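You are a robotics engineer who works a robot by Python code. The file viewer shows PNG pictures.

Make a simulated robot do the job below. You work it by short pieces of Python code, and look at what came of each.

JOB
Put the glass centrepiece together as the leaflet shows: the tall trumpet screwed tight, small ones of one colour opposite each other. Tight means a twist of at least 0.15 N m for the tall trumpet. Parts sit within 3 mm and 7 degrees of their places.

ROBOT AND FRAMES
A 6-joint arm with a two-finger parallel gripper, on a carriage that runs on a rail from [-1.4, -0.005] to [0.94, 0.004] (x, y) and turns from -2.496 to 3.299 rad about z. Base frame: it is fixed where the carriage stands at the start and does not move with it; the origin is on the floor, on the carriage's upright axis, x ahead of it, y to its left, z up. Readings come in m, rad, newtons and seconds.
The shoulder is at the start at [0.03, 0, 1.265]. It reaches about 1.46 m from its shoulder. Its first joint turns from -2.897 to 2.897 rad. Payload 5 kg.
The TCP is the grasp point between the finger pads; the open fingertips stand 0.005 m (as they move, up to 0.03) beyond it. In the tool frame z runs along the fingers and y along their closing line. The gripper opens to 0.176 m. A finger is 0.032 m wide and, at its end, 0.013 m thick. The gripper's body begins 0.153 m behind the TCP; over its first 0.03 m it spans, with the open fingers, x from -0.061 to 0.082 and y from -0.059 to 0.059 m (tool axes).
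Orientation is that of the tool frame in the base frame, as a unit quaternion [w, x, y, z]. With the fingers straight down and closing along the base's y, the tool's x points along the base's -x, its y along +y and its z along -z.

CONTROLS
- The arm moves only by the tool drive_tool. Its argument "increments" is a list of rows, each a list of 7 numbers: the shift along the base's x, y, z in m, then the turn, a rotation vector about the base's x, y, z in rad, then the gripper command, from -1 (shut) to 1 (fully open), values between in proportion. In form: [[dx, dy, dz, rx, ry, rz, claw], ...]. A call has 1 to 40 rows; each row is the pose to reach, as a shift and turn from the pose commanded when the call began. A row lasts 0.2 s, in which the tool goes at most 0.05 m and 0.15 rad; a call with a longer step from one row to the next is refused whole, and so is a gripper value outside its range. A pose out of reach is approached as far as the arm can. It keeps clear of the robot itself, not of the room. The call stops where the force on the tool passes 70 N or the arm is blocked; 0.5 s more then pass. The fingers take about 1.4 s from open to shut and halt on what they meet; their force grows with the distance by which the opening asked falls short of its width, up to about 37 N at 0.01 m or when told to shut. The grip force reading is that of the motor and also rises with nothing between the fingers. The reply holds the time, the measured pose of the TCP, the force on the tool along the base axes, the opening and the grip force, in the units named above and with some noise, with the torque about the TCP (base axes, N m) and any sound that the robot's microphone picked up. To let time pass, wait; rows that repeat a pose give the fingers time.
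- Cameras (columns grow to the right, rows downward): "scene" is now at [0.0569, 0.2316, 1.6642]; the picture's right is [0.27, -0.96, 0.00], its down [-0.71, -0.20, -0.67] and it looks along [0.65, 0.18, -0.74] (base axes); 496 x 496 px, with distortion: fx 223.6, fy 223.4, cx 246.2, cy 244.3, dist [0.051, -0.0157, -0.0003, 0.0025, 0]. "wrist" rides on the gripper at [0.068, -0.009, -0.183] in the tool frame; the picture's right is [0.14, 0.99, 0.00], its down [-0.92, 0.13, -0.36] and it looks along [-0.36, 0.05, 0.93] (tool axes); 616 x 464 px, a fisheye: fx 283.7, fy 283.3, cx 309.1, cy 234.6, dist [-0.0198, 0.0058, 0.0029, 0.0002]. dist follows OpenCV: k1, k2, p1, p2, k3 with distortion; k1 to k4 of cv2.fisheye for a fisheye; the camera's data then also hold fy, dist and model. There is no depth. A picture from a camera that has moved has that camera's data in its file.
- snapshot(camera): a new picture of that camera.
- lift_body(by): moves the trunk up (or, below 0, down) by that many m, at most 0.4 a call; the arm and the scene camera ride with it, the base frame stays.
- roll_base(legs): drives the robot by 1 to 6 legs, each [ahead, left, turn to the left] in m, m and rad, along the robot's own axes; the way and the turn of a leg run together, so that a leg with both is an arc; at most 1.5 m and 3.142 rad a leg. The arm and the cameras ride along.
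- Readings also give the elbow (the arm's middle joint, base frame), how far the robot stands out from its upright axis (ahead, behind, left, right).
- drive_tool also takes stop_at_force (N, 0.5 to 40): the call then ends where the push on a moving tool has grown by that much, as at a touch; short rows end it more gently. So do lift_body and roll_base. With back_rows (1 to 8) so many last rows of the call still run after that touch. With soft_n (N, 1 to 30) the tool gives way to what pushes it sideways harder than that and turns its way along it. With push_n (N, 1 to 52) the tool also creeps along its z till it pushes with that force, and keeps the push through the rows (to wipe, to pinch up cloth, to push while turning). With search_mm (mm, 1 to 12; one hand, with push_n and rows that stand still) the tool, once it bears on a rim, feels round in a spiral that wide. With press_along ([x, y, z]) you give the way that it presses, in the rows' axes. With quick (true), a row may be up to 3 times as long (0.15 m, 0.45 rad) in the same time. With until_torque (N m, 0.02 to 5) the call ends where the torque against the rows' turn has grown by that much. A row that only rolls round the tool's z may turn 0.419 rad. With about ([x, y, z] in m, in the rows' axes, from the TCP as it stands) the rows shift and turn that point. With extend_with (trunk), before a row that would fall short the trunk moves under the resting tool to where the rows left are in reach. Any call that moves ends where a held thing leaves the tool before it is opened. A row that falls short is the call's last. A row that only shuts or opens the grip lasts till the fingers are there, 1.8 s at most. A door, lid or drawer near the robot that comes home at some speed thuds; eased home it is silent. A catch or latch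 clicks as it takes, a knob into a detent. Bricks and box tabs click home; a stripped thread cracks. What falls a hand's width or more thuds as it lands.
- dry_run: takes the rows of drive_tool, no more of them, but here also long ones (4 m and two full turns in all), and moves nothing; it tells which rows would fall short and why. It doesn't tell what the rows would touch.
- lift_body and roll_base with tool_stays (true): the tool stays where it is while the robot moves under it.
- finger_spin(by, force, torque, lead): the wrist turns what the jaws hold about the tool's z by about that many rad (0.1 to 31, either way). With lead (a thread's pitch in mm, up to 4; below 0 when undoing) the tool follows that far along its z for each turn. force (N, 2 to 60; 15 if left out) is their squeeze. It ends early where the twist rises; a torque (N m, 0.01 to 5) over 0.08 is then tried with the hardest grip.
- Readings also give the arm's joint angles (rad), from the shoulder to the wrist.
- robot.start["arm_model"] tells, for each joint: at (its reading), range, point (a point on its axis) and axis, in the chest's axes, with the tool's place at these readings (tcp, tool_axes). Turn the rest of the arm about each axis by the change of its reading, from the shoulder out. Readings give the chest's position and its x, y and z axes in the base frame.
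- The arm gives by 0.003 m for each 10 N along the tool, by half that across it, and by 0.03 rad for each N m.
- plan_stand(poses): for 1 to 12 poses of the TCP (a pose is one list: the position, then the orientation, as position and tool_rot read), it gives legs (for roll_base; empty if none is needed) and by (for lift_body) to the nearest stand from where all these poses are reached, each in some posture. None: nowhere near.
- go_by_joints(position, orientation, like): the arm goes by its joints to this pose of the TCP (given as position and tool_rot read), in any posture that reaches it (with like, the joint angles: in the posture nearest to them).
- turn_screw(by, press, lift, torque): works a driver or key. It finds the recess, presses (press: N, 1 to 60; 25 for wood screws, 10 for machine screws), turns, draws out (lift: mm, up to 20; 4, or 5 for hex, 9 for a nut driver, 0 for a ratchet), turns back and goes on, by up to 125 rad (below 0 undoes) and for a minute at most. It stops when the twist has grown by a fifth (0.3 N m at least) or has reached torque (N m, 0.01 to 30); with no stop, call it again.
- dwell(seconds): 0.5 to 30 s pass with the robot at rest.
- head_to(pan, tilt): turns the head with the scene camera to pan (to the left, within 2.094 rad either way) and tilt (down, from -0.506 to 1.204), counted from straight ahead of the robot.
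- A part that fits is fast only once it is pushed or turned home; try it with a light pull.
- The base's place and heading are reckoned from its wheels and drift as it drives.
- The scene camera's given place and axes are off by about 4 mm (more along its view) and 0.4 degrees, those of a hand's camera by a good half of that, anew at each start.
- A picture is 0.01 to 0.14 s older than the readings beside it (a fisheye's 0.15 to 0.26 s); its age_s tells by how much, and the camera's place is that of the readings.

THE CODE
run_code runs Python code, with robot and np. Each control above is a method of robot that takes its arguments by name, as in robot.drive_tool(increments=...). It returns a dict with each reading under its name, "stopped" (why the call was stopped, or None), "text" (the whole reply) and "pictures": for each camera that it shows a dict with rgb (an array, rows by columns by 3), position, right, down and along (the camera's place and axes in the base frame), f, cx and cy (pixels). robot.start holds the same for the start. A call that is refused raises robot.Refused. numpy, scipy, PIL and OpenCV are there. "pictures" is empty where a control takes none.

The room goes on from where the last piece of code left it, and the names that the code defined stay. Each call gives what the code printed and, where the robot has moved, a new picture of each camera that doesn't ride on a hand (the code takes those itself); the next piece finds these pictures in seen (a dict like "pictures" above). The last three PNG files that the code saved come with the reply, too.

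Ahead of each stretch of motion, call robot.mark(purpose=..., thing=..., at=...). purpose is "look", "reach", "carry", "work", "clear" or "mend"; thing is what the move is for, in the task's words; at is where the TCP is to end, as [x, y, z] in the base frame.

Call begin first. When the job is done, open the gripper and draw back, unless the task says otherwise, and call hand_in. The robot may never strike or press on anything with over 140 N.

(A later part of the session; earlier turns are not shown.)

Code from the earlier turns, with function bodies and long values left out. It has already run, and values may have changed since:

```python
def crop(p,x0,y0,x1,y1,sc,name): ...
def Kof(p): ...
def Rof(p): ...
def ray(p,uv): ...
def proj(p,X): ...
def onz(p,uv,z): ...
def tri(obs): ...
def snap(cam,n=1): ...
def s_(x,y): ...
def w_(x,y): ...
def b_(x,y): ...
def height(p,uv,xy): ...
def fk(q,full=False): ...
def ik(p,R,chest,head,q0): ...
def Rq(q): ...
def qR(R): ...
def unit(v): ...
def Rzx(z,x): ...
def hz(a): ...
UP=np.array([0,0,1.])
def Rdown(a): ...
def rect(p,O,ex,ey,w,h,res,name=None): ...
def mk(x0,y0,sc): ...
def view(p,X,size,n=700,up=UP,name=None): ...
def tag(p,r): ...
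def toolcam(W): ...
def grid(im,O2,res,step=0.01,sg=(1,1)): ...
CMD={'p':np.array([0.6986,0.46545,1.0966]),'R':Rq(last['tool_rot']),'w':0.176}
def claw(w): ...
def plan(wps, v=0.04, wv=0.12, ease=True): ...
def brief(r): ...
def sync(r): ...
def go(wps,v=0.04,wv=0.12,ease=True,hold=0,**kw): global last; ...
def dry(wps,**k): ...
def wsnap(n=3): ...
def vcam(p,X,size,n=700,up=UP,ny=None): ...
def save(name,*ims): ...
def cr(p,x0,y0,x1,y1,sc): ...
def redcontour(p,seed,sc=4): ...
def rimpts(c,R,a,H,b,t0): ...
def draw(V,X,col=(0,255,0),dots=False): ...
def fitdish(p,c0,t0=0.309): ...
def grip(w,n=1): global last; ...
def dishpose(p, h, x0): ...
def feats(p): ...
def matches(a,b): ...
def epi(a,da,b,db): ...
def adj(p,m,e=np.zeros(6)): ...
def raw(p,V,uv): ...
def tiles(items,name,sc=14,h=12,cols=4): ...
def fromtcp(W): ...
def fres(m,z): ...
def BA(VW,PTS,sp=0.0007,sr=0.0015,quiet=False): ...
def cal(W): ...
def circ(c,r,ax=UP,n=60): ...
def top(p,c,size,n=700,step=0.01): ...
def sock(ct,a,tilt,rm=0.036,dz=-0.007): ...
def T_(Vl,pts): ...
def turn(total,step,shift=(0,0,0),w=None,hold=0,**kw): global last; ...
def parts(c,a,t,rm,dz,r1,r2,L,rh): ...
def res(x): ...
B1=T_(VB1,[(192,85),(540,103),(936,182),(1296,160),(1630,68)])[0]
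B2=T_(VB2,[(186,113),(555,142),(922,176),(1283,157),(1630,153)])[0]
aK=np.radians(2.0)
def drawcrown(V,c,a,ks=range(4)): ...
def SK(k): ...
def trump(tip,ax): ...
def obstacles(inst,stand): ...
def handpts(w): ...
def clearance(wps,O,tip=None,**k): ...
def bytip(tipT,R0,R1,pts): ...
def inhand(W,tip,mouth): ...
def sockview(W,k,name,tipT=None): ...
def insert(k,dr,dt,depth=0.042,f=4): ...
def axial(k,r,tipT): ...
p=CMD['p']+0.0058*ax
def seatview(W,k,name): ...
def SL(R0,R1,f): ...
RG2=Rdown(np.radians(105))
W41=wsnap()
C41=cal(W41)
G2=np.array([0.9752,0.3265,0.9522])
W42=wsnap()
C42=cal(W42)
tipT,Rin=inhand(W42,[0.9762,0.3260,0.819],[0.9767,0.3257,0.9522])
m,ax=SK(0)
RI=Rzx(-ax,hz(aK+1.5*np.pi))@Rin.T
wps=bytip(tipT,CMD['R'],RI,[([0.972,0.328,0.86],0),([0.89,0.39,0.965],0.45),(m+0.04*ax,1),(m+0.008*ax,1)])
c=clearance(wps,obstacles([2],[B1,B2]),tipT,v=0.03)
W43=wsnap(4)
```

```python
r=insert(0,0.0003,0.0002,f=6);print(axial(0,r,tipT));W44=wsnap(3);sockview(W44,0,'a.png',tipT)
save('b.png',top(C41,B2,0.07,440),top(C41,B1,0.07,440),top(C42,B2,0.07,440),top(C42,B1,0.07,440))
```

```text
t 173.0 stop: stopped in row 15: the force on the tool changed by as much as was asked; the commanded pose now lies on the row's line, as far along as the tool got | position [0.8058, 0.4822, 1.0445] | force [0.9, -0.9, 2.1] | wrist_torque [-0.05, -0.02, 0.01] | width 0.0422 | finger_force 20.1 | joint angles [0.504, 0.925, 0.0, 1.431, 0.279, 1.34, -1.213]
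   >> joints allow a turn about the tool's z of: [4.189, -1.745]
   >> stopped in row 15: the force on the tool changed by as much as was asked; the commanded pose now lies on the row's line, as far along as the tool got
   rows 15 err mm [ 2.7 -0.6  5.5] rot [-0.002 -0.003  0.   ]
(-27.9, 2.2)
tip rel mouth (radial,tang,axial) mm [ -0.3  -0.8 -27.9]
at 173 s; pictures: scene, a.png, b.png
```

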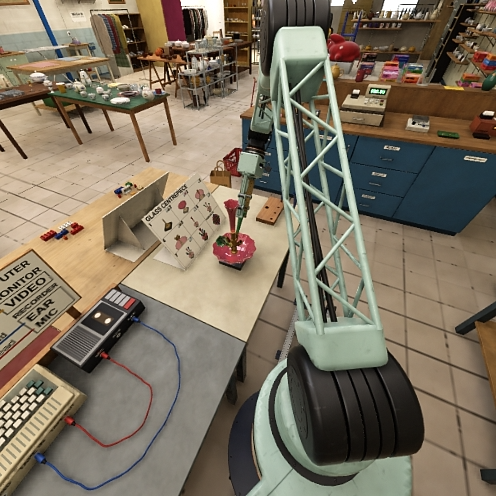

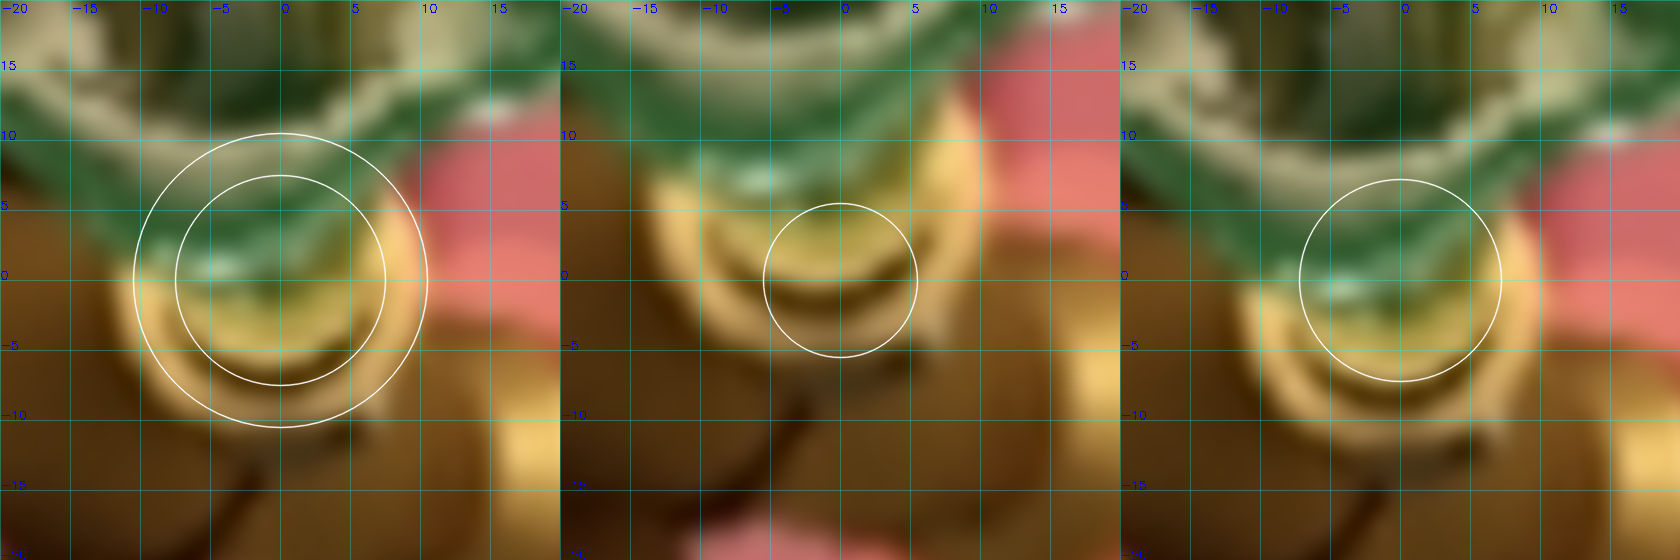

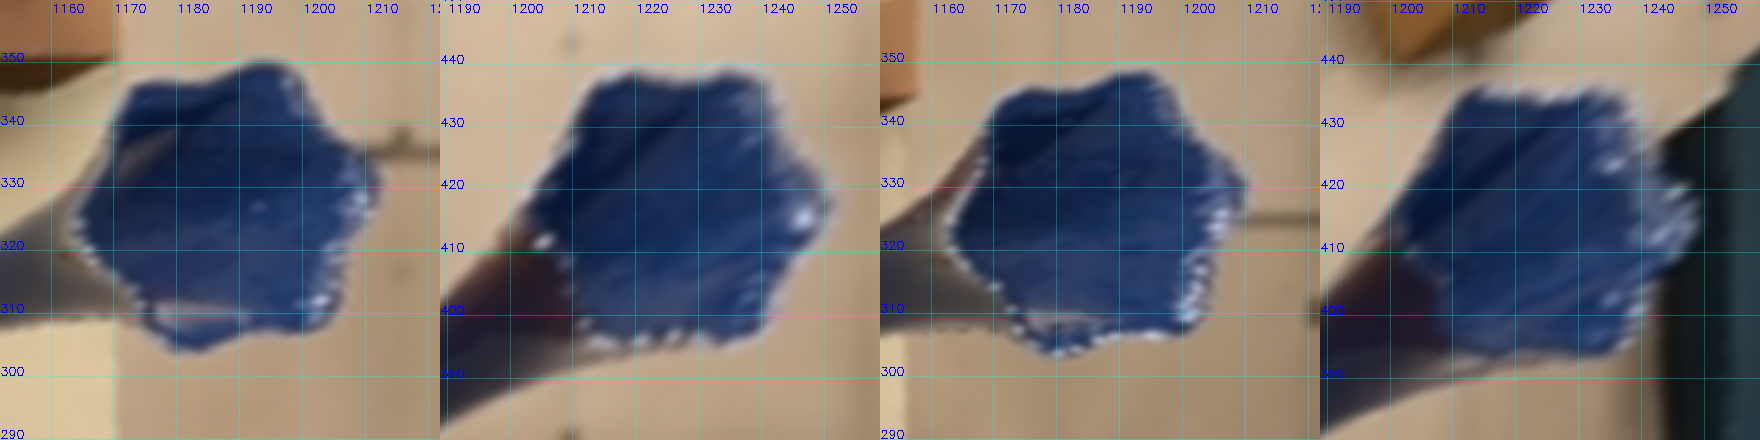

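```python
p=CMD['p'].copy();B2=np.array([1.187,0.3257,0.9522]);RB2=Rdown(np.radians(9));R0=CMD['R']
robot.mark(purpose='clear',thing='second small green trumpet',at=list(map(float,p+0.05*ax)))
r=go([(p,None,0.066)],ease=False,hold=3);W45=wsnap(3);seatview(W45,0,'c.png')
wps=[(p+0.05*ax,None,0.076),([1.0,0.41,1.09],SL(R0,RB2,0.5),None),([1.15,0.338,1.04],SL(R0,RB2,0.95),None),([B2[0],B2[1],0.998],RB2,0.064)]
c=clearance(wps,obstacles([0,2],[B1,B2]),v=0.035);dry(wps,v=0.035)
assert c>0.003
robot.mark(purpose='reach',thing='first small blue trumpet',at=[float(B2[0]),float(B2[1]),0.956])
r=go(wps,v=0.035,hold=2);W46=wsnap();C46=cal(W46)
save('a.png',top(C46,B2,0.07,600),top(C46,[B2[0],B2[1],0.819],0.07,600),top(C46,B1,0.07,600));crop(W46,0,0,616,464,2,'b.png')
```

```text
t 174.4 stop: None | position [0.8059, 0.4821, 1.0446] | force [0.1, -0.3, -0.1] | wrist_torque [0.01, -0.03, 0.01] | width 0.0662 | finger_force 0.1 | joint angles [0.504, 0.925, 0.0, 1.431, 0.279, 1.34, -1.213]
   >> mean force: [0.24, 0.2, 0.15]
   >> joints allow a turn about the tool's z of: [4.189, -1.745]
   rows 4 err mm [ 0.1 -0.1  0.1] rot [0. 0. 0.]
clear mm [  6  15  26  28  39  57  80 105 132 151 128 105  83  64  49  33  21  17]
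18 every row is in reach
t 178.9 stop: None | position [1.1888, 0.3266, 0.9981] | force [0.2, -1.1, 0.2] | wrist_torque [0.01, 0.01, 0.03] | width 0.0631 | finger_force 0.0 | joint angles [0.74, 1.077, 0.0, 1.03, -0.005, 1.035, 0.143]
   >> mean force: [0.55, 0.38, -0.09]
   >> joints allow a turn about the tool's z of: [2.793, -3.142]
   rows 20 err mm [1.8 0.9 0.1] rot [-0.004 -0.     0.003]
at 179 s; pictures: scene, c.png, a.png, b.png
```

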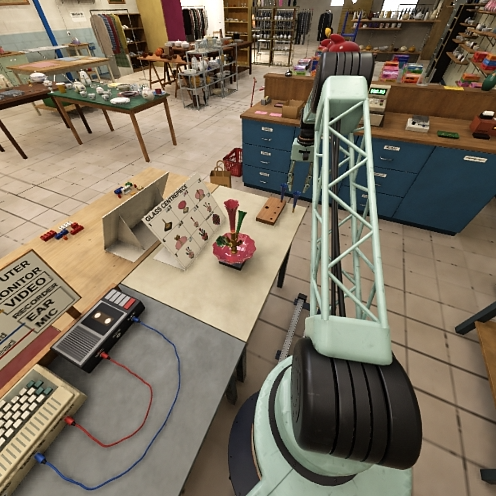

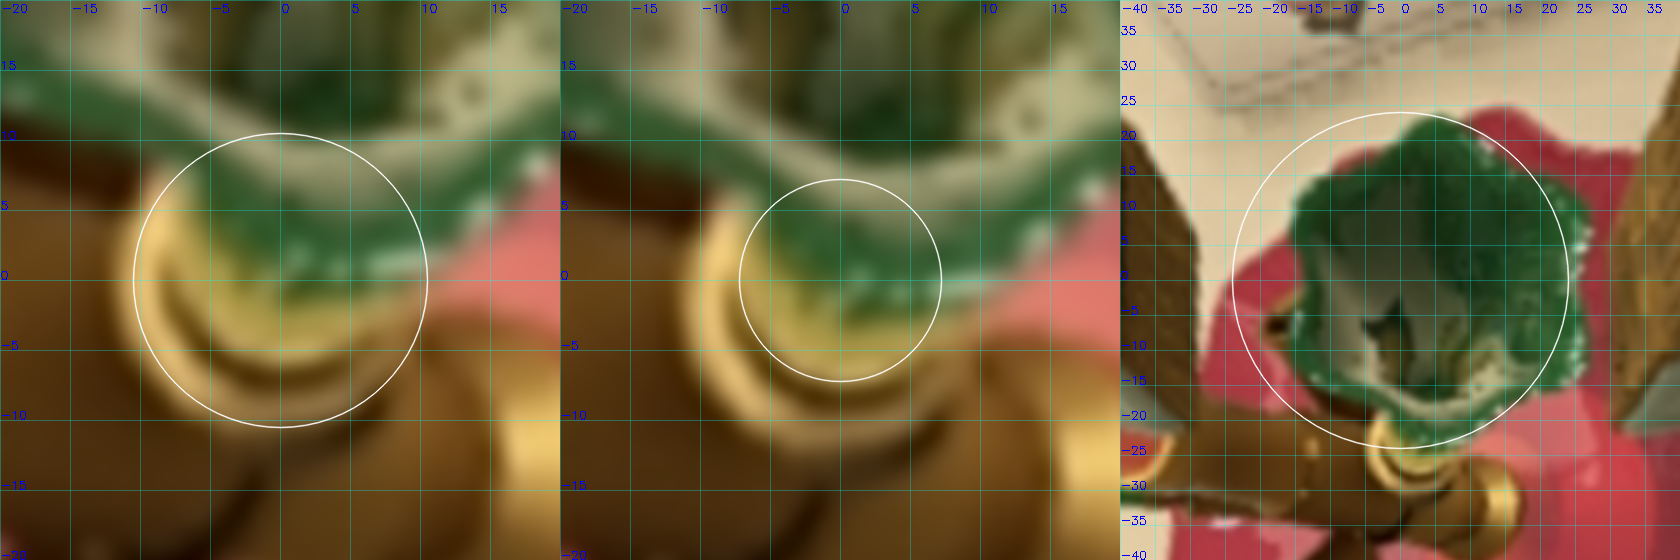

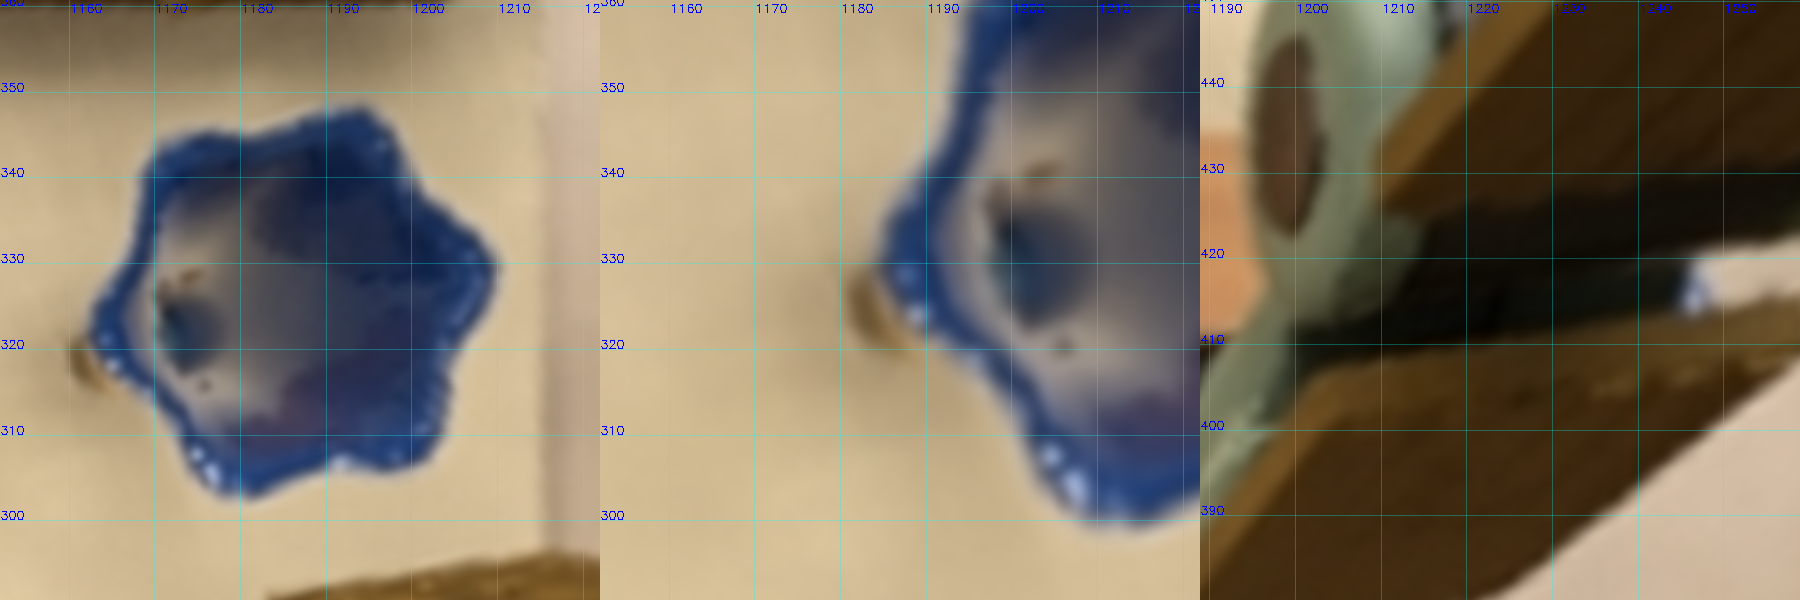

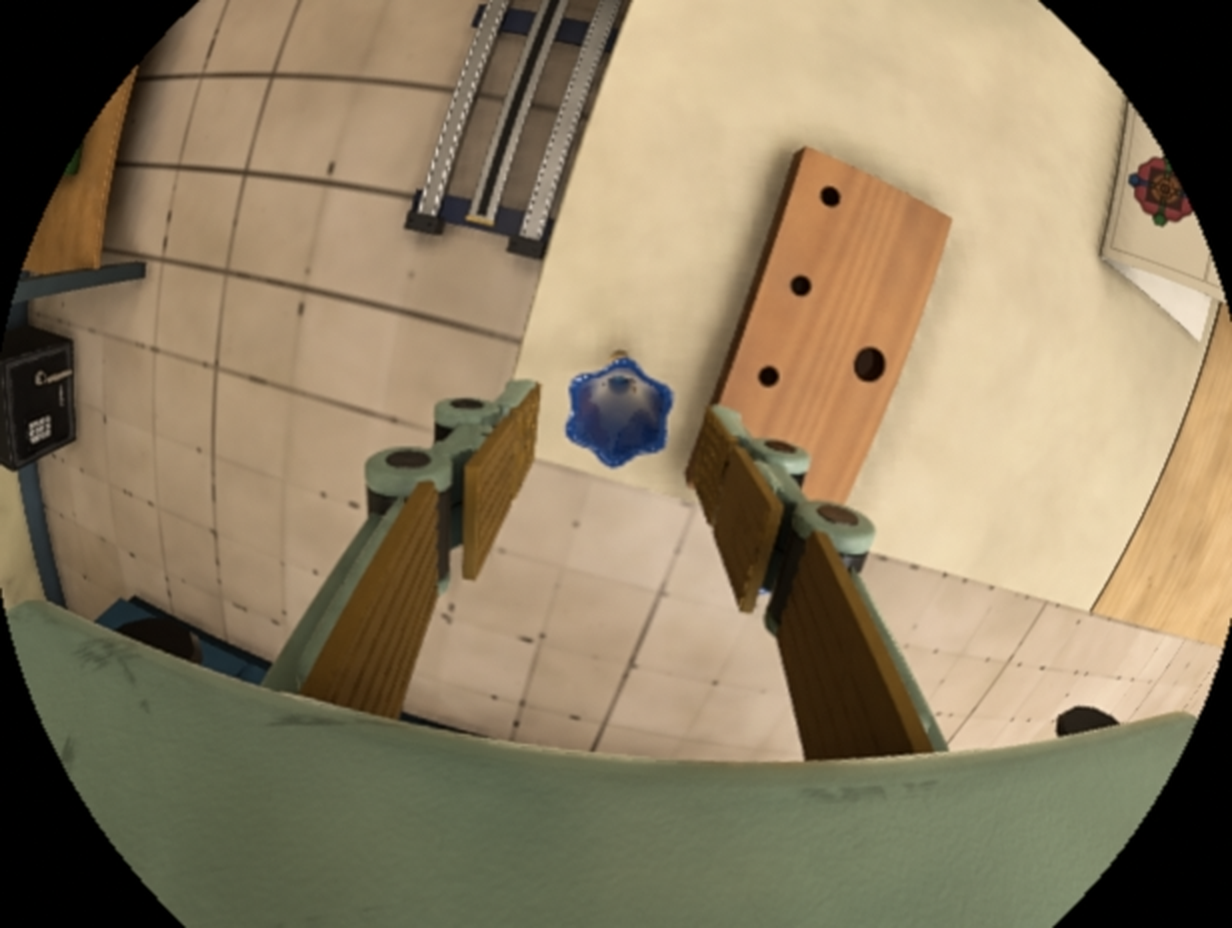

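```python
B2=np.array([1.1862,0.3255,0.9522])
r=go([([B2[0]-0.0008,B2[1]-0.0004,0.956],None,0.058)],v=0.015,hold=1)
r=grip(0.036);W47=wsnap();C47=cal(W47)
save('a.png',top(C47,B2,0.06,600),top(C47,[B2[0],B2[1],0.819],0.06,600))
```

```text
t 180.3 stop: None | position [1.187, 0.3264, 0.9546] | force [0.4, 1.2, 0.5] | wrist_torque [-0.02, 0.07, -0.01] | width 0.0583 | finger_force 0.1 | joint angles [0.74, 1.114, 0.0, 1.042, -0.005, 0.988, 0.143]
   >> joints allow a turn about the tool's z of: [2.793, -3.142]
   rows 6 err mm [ 1.6  1.3 -1.4] rot [-0.006 -0.     0.003]
t 181.0 stop: None | position [1.1868, 0.3263, 0.9547] | force [-0.7, 0.0, 0.3] | wrist_torque [0.02, -0.01, -0.01] | width 0.0422 | finger_force 17.1 | joint angles [0.74, 1.112, 0.0, 1.047, -0.005, 0.981, 0.143]
   >> mean force: [0.03, 0.37, -0.08]
   >> joints allow a turn about the tool's z of: [2.793, -3.142]
at 181 s; pictures: scene, a.png
```

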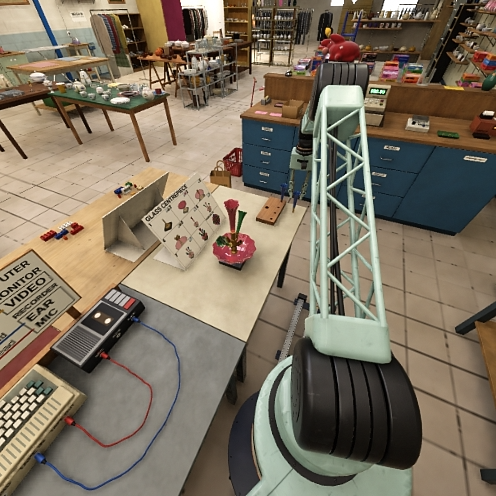

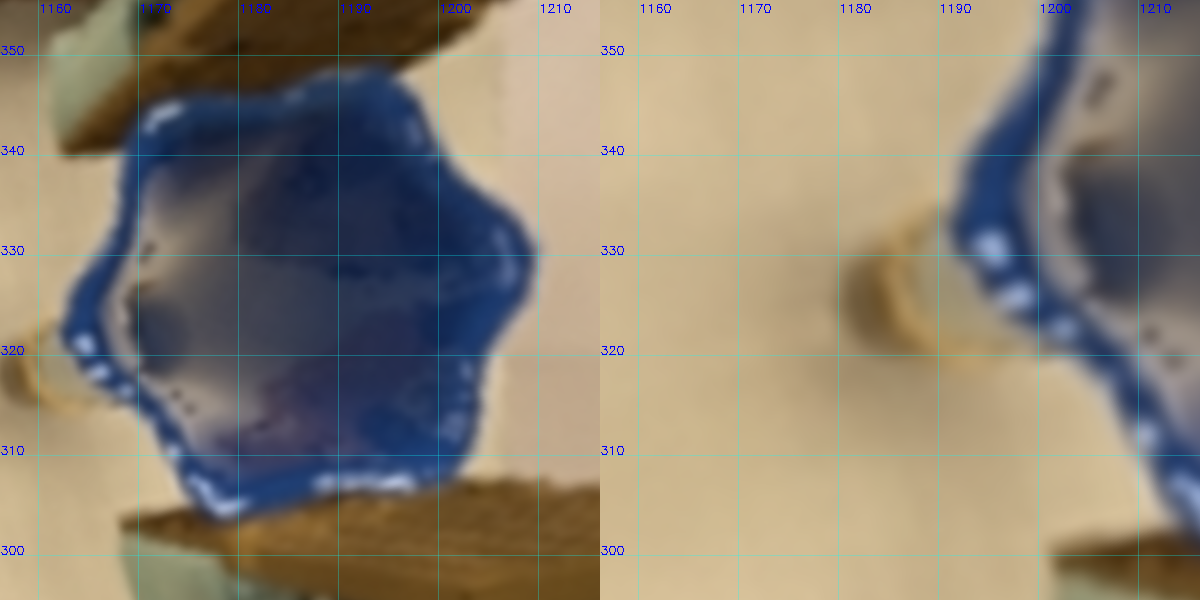

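```python
tipT,Rin=inhand(W47,[1.1860,0.3256,0.819],[1.1863,0.3262,0.9522]);print(tipT,Rin[:,2])
m,ax=SK(3);RI=Rzx(-ax,-hz(aK))@Rin.T
wps=bytip(tipT,CMD['R'],RI,[([1.18,0.324,0.86],0),([0.99,0.335,0.955],0.25),([0.77,0.375,1.0],0.85),(m+0.035*ax,1),(m+0.008*ax,1)])
c=clearance(wps,obstacles([0,2],[B1]),tipT,v=0.035);dry(wps,v=0.035)
assert c>0.012
robot.mark(purpose='carry',thing='first small blue trumpet',at=list(map(float,m-0.0275*ax-RI@tipT)))
r=go(wps,v=0.035,wv=0.1,hold=2);W48=wsnap(4)
sockview(W48,3,'a.png',tipT);crop(W48,0,0,616,464,2,'b.png')
```

```text
[ 0.0011 -0.      0.1357] [0.0046 0.0001 1.    ]
clear mm [ 32  44  57  80 108 138 171 204 186 165 142 120 102  90  86  74  44  29  21]
19 every row is in reach
t 185.4 stop: None | position [0.7139, 0.3606, 1.0723] | force [1.4, -0.1, 0.1] | wrist_torque [-0.04, 0.04, -0.04] | width 0.0422 | finger_force 16.4 | joint angles [0.759, 0.55, 0.0, 2.37, 1.497, 0.585, -1.183]
   >> mean force: [0.07, 0.62, -0.8]
   >> joints allow a turn about the tool's z of: [4.189, -1.745]
   rows 21 err mm [1.7 0.4 0.8] rot [-0.005 -0.002 -0.001]
tip rel mouth (radial,tang,axial) mm [-0.   2.   8.4]
at 185 s; pictures: scene, a.png, b.png
```

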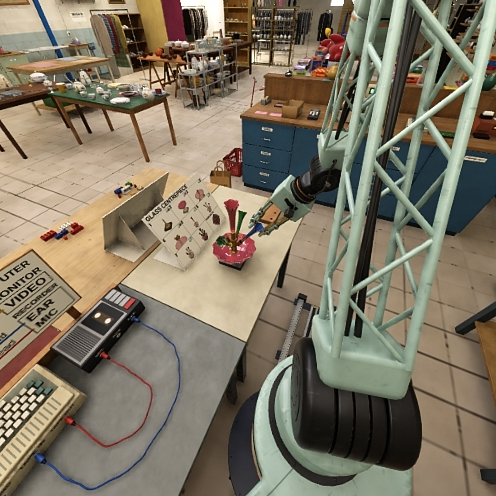

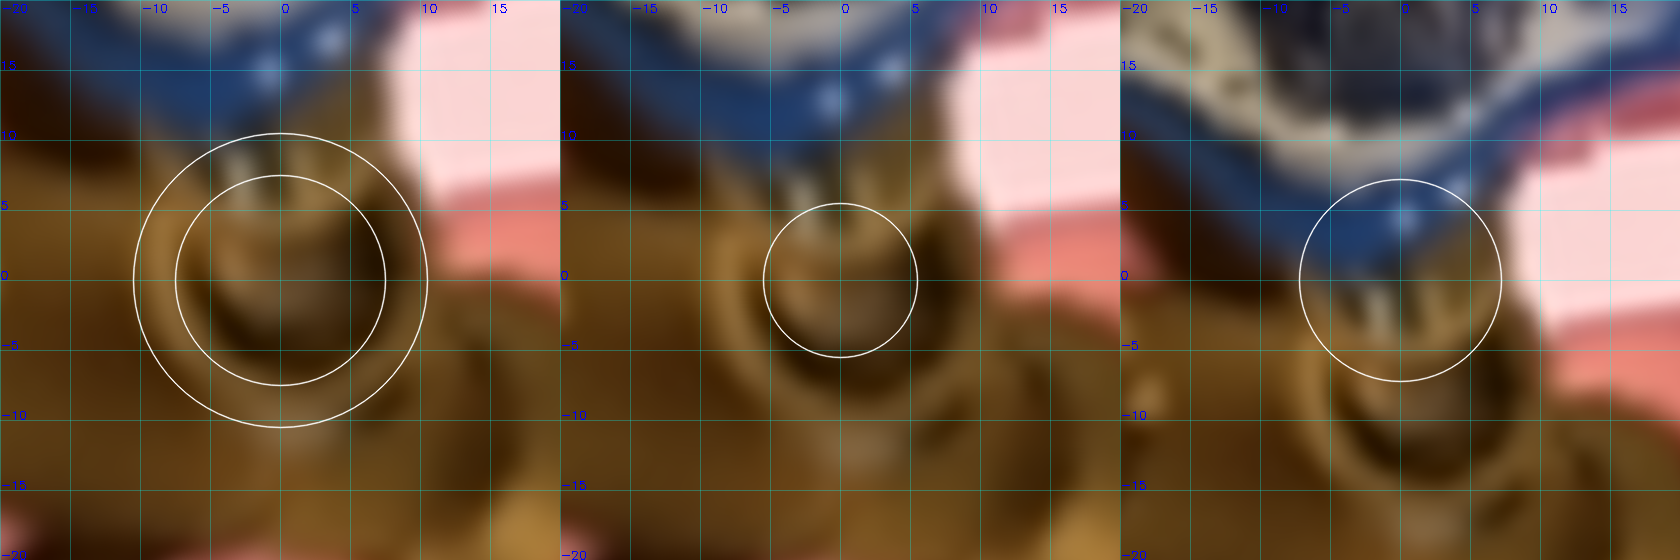

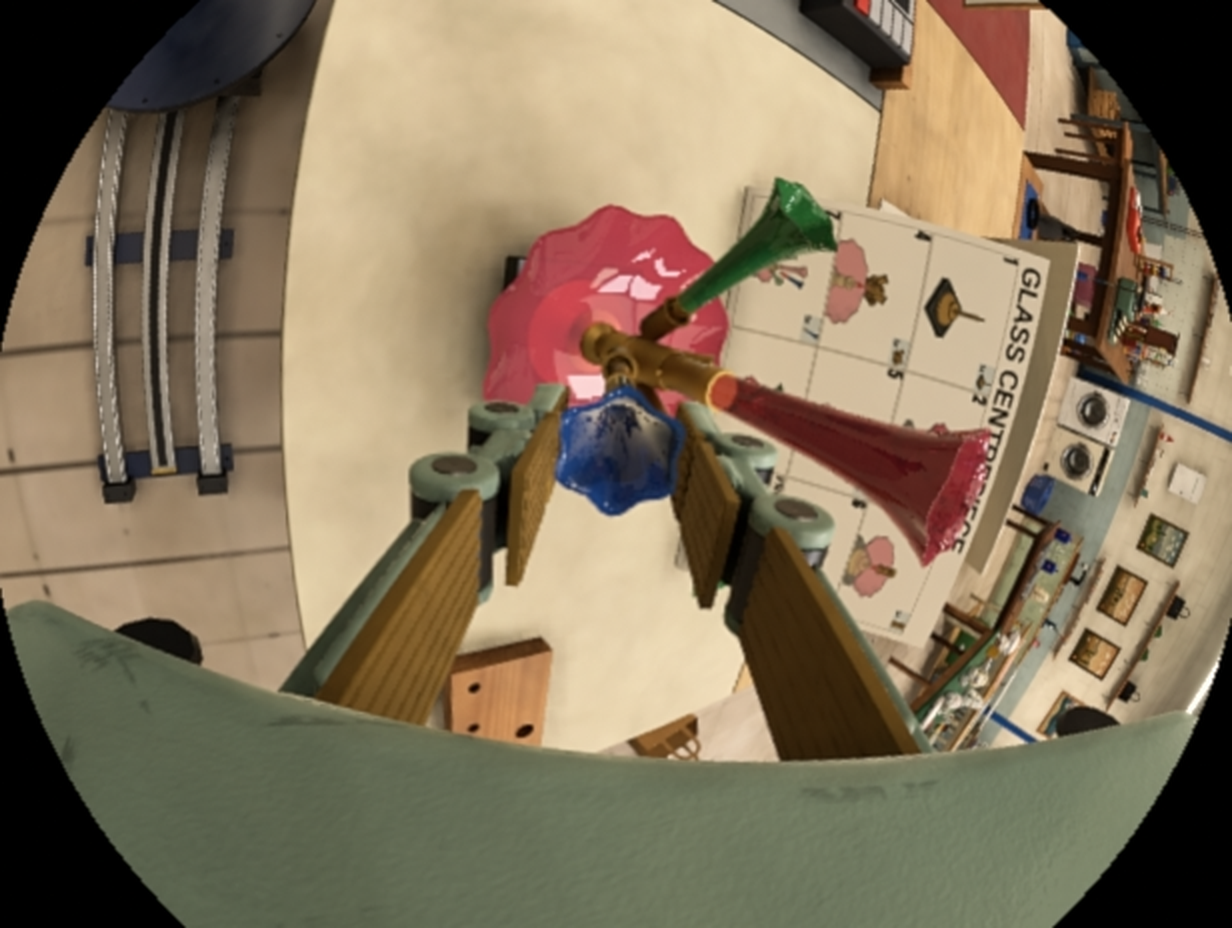

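```python
r=insert(3,0.0006,-0.0002,f=6);print(axial(3,r,tipT));W49=wsnap(3);sockview(W49,3,'a.png',tipT)
```

```text
t 188.7 stop: stopped in row 14: the force on the tool changed by as much as was asked; the commanded pose now lies on the row's line, as far along as the tool got | position [0.7121, 0.3802, 1.0444] | force [-0.1, 0.8, 0.0] | wrist_torque [0.0, 0.0, 0.01] | width 0.042 | finger_force 16.8 | joint angles [0.726, 0.606, 0.0, 2.368, 1.613, 0.579, -1.283]
   >> joints allow a turn about the tool's z of: [4.189, -1.745]
   >> stopped in row 14: the force on the tool changed by as much as was asked; the commanded pose now lies on the row's line, as far along as the tool got
   rows 15 err mm [ 1.  -3.5  7.6] rot [-0.003 -0.     0.   ]
(-25.7, -0.5)
tip rel mouth (radial,tang,axial) mm [ -0.4   0.6 -25.7]
at 189 s; pictures: scene, a.png
```

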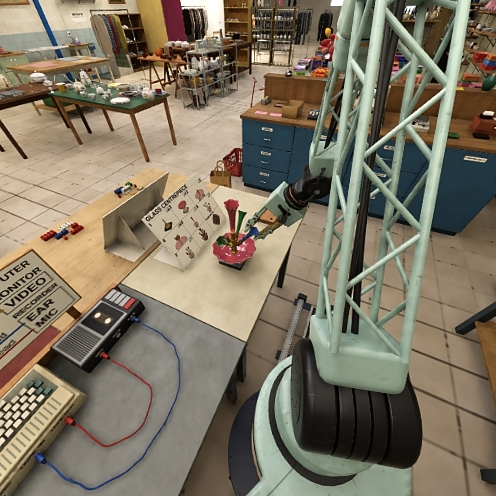

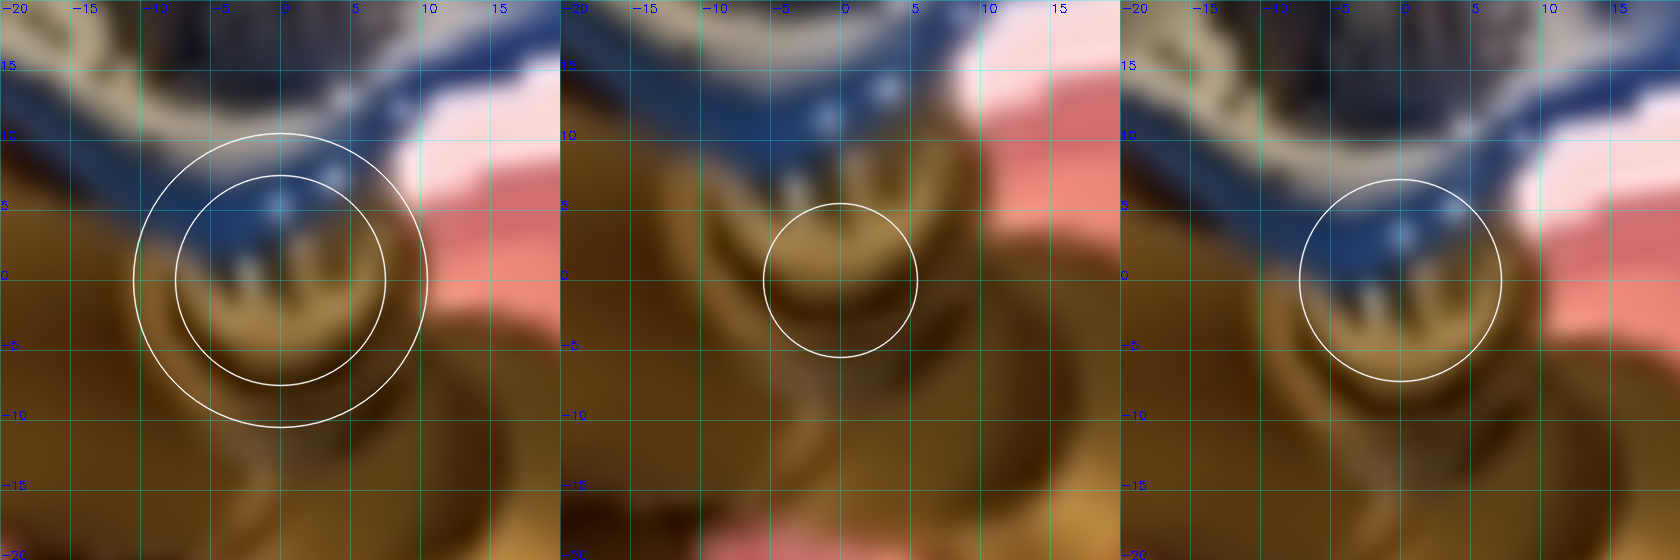

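```python
r=go([(CMD['p']-0.0022*ax,None,None)],v=0.0012,ease=False,hold=3,stop_at_force=10);print(axial(3,r,tipT))
```

```text
t 189.8 stop: None | position [0.7135, 0.3785, 1.0434] | force [0.2, -3.0, 5.9] | wrist_torque [-0.01, 0.03, -0.02] | width 0.042 | finger_force 17.2 | joint angles [0.728, 0.607, 0.0, 2.367, 1.613, 0.583, -1.283]
   >> mean force: [-0.31, -3.48, 6.32]
   >> joints allow a turn about the tool's z of: [4.189, -1.745]
   rows 5 err mm [ 1.4 -3.   0.8] rot [ 0.002 -0.003 -0.003]
(-25.5, 7.2)
at 190 s; pictures: scene
```

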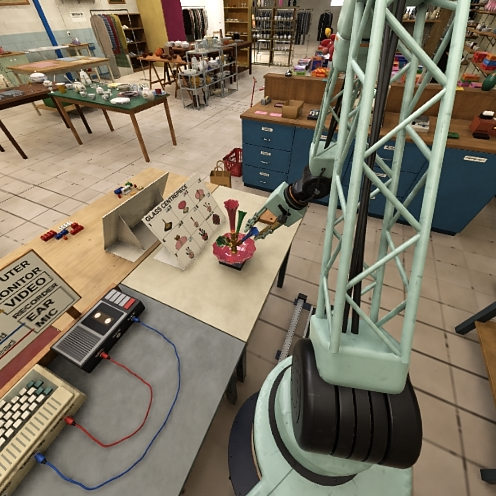

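```python
p=CMD['p']+0.002*ax;B1=np.array([1.2243,0.4155,0.957]);RB1=Rdown(0.0);R0=CMD['R']
robot.mark(purpose='clear',thing='first small blue trumpet',at=list(map(float,p+0.05*ax)))
r=go([(p,None,0.066)],ease=False,hold=3);W50=wsnap(3);seatview(W50,3,'c.png')
wps=[(p+0.05*ax,None,0.076),([0.85,0.35,1.11],SL(R0,RB1,0.3),None),([1.18,0.408,1.045],SL(R0,RB1,0.97),None),([B1[0],B1[1],1.003],RB1,0.064)]
c=clearance(wps,obstacles([0,2,3],[B1]),v=0.04);dry(wps,v=0.04)
assert c>0.003
robot.mark(purpose='reach',thing='second small blue trumpet',at=[float(B1[0]),float(B1[1]),0.961])
r=go(wps,v=0.04,hold=2);W51=wsnap();C51=cal(W51)
save('a.png',top(C51,B1,0.07,600),top(C51,[B1[0],B1[1],0.858],0.07,600));crop(W51,0,0,616,464,2,'b.png')
```

```text
t 190.7 stop: None | position [0.7116, 0.3797, 1.0442] | force [0.0, 0.7, 1.0] | wrist_torque [0.01, 0.0, 0.01] | width 0.0659 | finger_force 0.0 | joint angles [0.726, 0.606, 0.0, 2.37, 1.618, 0.583, -1.288]
   >> mean force: [-0.07, -0.11, 0.0]
   >> joints allow a turn about the tool's z of: [4.189, -1.745]
   rows 4 err mm [-0.5 -0.6 -0. ] rot [0. 0. 0.]
clear mm [  8  21  30  44  72  84  97 117 142 171 189 154 121  91  64  40  23  17]
18 every row is in reach
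t 195.1 stop: None | position [1.226, 0.4135, 1.0019] | force [0.2, 0.1, 0.4] | wrist_torque [0.01, 0.0, -0.02] | width 0.0635 | finger_force 0.1 | joint angles [0.674, 1.22, 0.0, 0.682, 0.002, 1.241, 0.37]
   >> mean force: [0.37, 0.05, 0.0]
   >> joints allow a turn about the tool's z of: [2.618, -3.316]
   rows 20 err mm [ 1.7 -2.  -1.1] rot [ 0.002  0.004 -0.002]
at 195 s; pictures: scene, c.png, a.png, b.png
```

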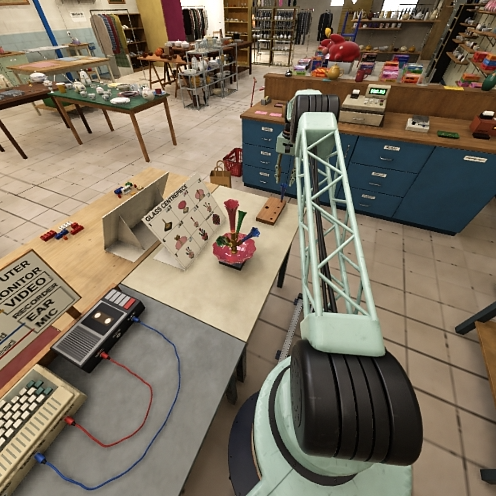

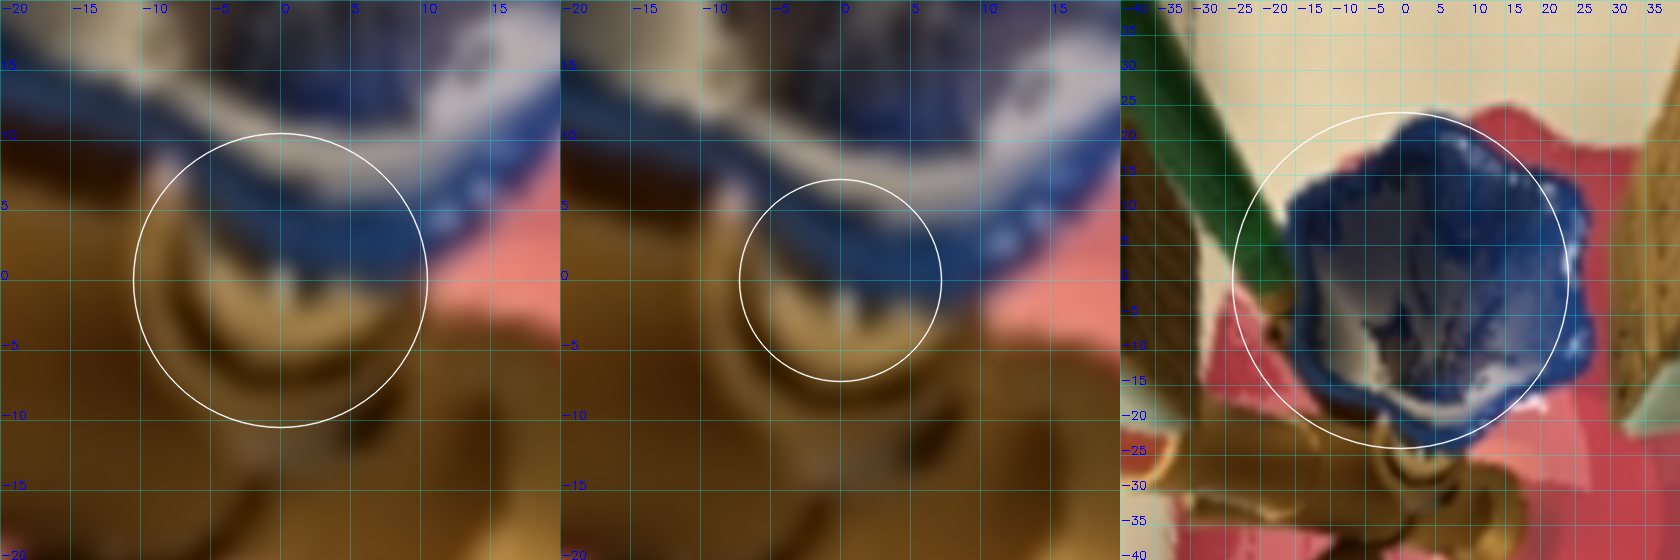

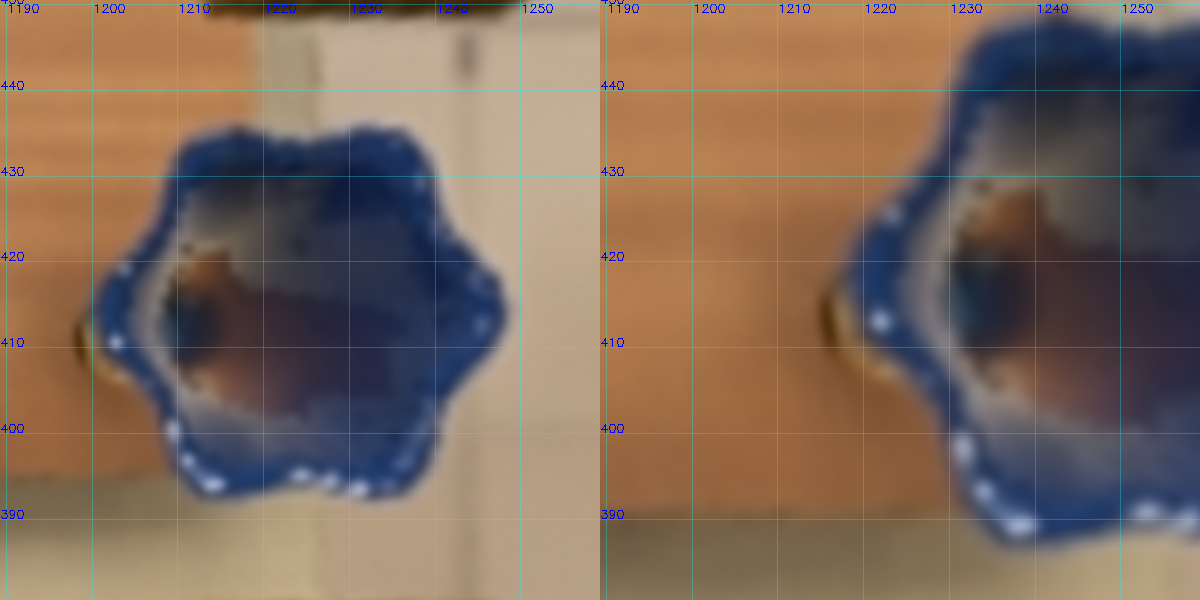

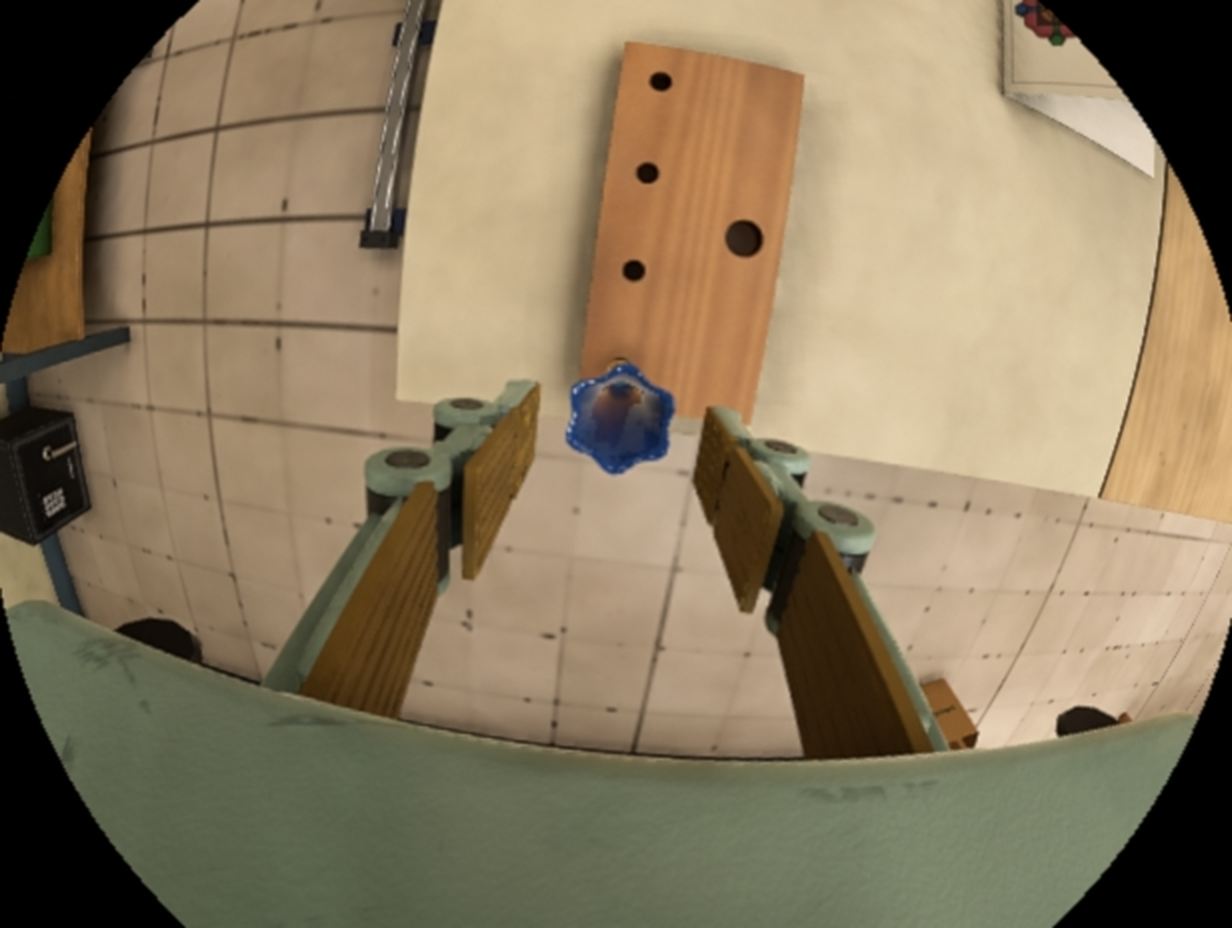

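```python
r=go([([1.2235,0.4155,0.961],None,0.058)],v=0.015,hold=1)
r=grip(0.036);W52=wsnap();C52=cal(W52)
save('a.png',top(C52,B1,0.06,600),top(C52,[B1[0],B1[1],0.858],0.06,600))
```

```text
t 196.6 stop: None | position [1.2257, 0.4145, 0.9601] | force [0.3, 0.7, -0.7] | wrist_torque [0.0, 0.02, 0.0] | width 0.0585 | finger_force 0.1 | joint angles [0.674, 1.253, 0.0, 0.695, 0.002, 1.197, 0.37]
   >> joints allow a turn about the tool's z of: [2.618, -3.316]
   rows 6 err mm [ 2.2 -1.  -0.9] rot [ 0.002  0.004 -0.002]
t 197.4 stop: None | position [1.2258, 0.4146, 0.9598] | force [-0.3, 0.3, 0.7] | wrist_torque [0.04, -0.01, -0.02] | width 0.0441 | finger_force 22.3 | joint angles [0.674, 1.253, 0.0, 0.695, 0.002, 1.197, 0.37]
   >> mean force: [0.0, 0.28, -0.15]
   >> joints allow a turn about the tool's z of: [2.618, -3.316]
at 197 s; pictures: scene, a.png
```

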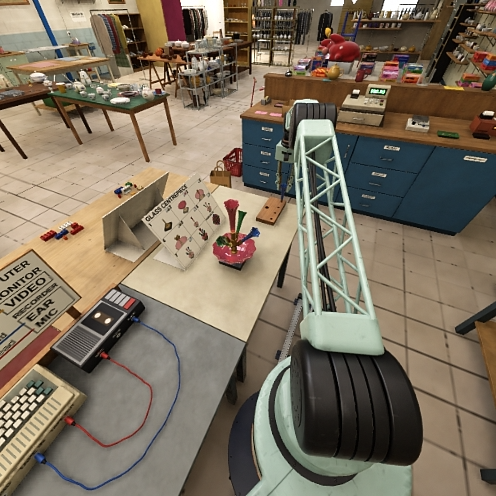

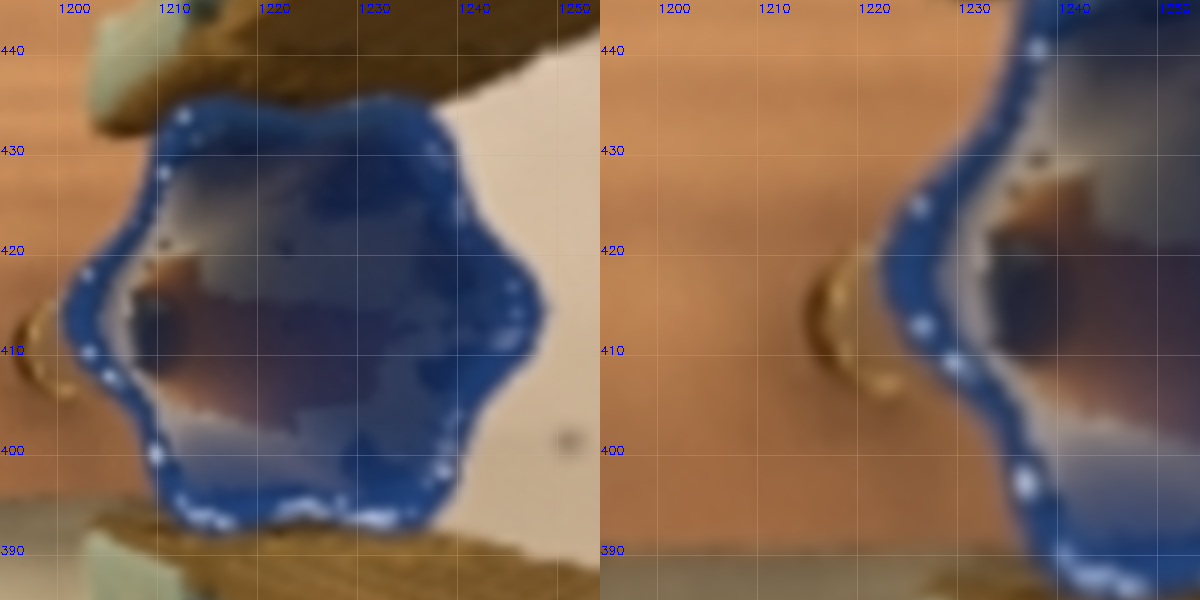

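```python
tipT,Rin=inhand(W52,[1.2234,0.4133,0.8238],[1.2246,0.4141,0.957]);print(tipT,Rin[:,2])
m,ax=SK(1);RI=Rzx(-ax,-hz(aK))@Rin.T
wps=[(CMD['p']+UP*0.045,None,None)]+bytip(tipT,CMD['R'],RI,[([1.02,0.54,0.96],0.25),([0.78,0.59,1.0],0.85),(m+0.04*ax,1),(m+0.008*ax,1)])
c=clearance(wps,obstacles([0,2,3],[]),tipT,v=0.032);dry(wps,v=0.032)
assert c>0.012
robot.mark(purpose='carry',thing='second small blue trumpet',at=list(map(float,m-0.027*ax-RI@tipT)))
r=go(wps,v=0.032,wv=0.1,hold=2);W53=wsnap(4)
sockview(W53,1,'a.png',tipT);crop(W53,0,0,616,464,2,'b.png')
```

```text
[ 0.0019 -0.0016  0.136 ] [ 0.005 -0.008  1.   ]
clear mm [322 329 335 331 318 294 267 239 212 190 175 166 149 134 118 105  94  88  85  84  65  42  29  21]
24 every row is in reach
t 202.7 stop: None | position [0.7055, 0.5985, 1.0709] | force [-0.6, 0.4, -0.6] | wrist_torque [0.02, 0.0, 0.03] | width 0.0441 | finger_force 21.8 | joint angles [0.035, 0.888, 0.0, 1.452, -0.342, 1.332, 1.143]
   >> mean force: [0.56, 0.08, -1.18]
   >> joints allow a turn about the tool's z of: [1.745, -4.014]
   rows 26 err mm [ 1.   0.  -0.6] rot [-0.003  0.001 -0.001]
tip rel mouth (radial,tang,axial) mm [-0.  -0.8  7.5]
at 203 s; pictures: scene, a.png, b.png
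```

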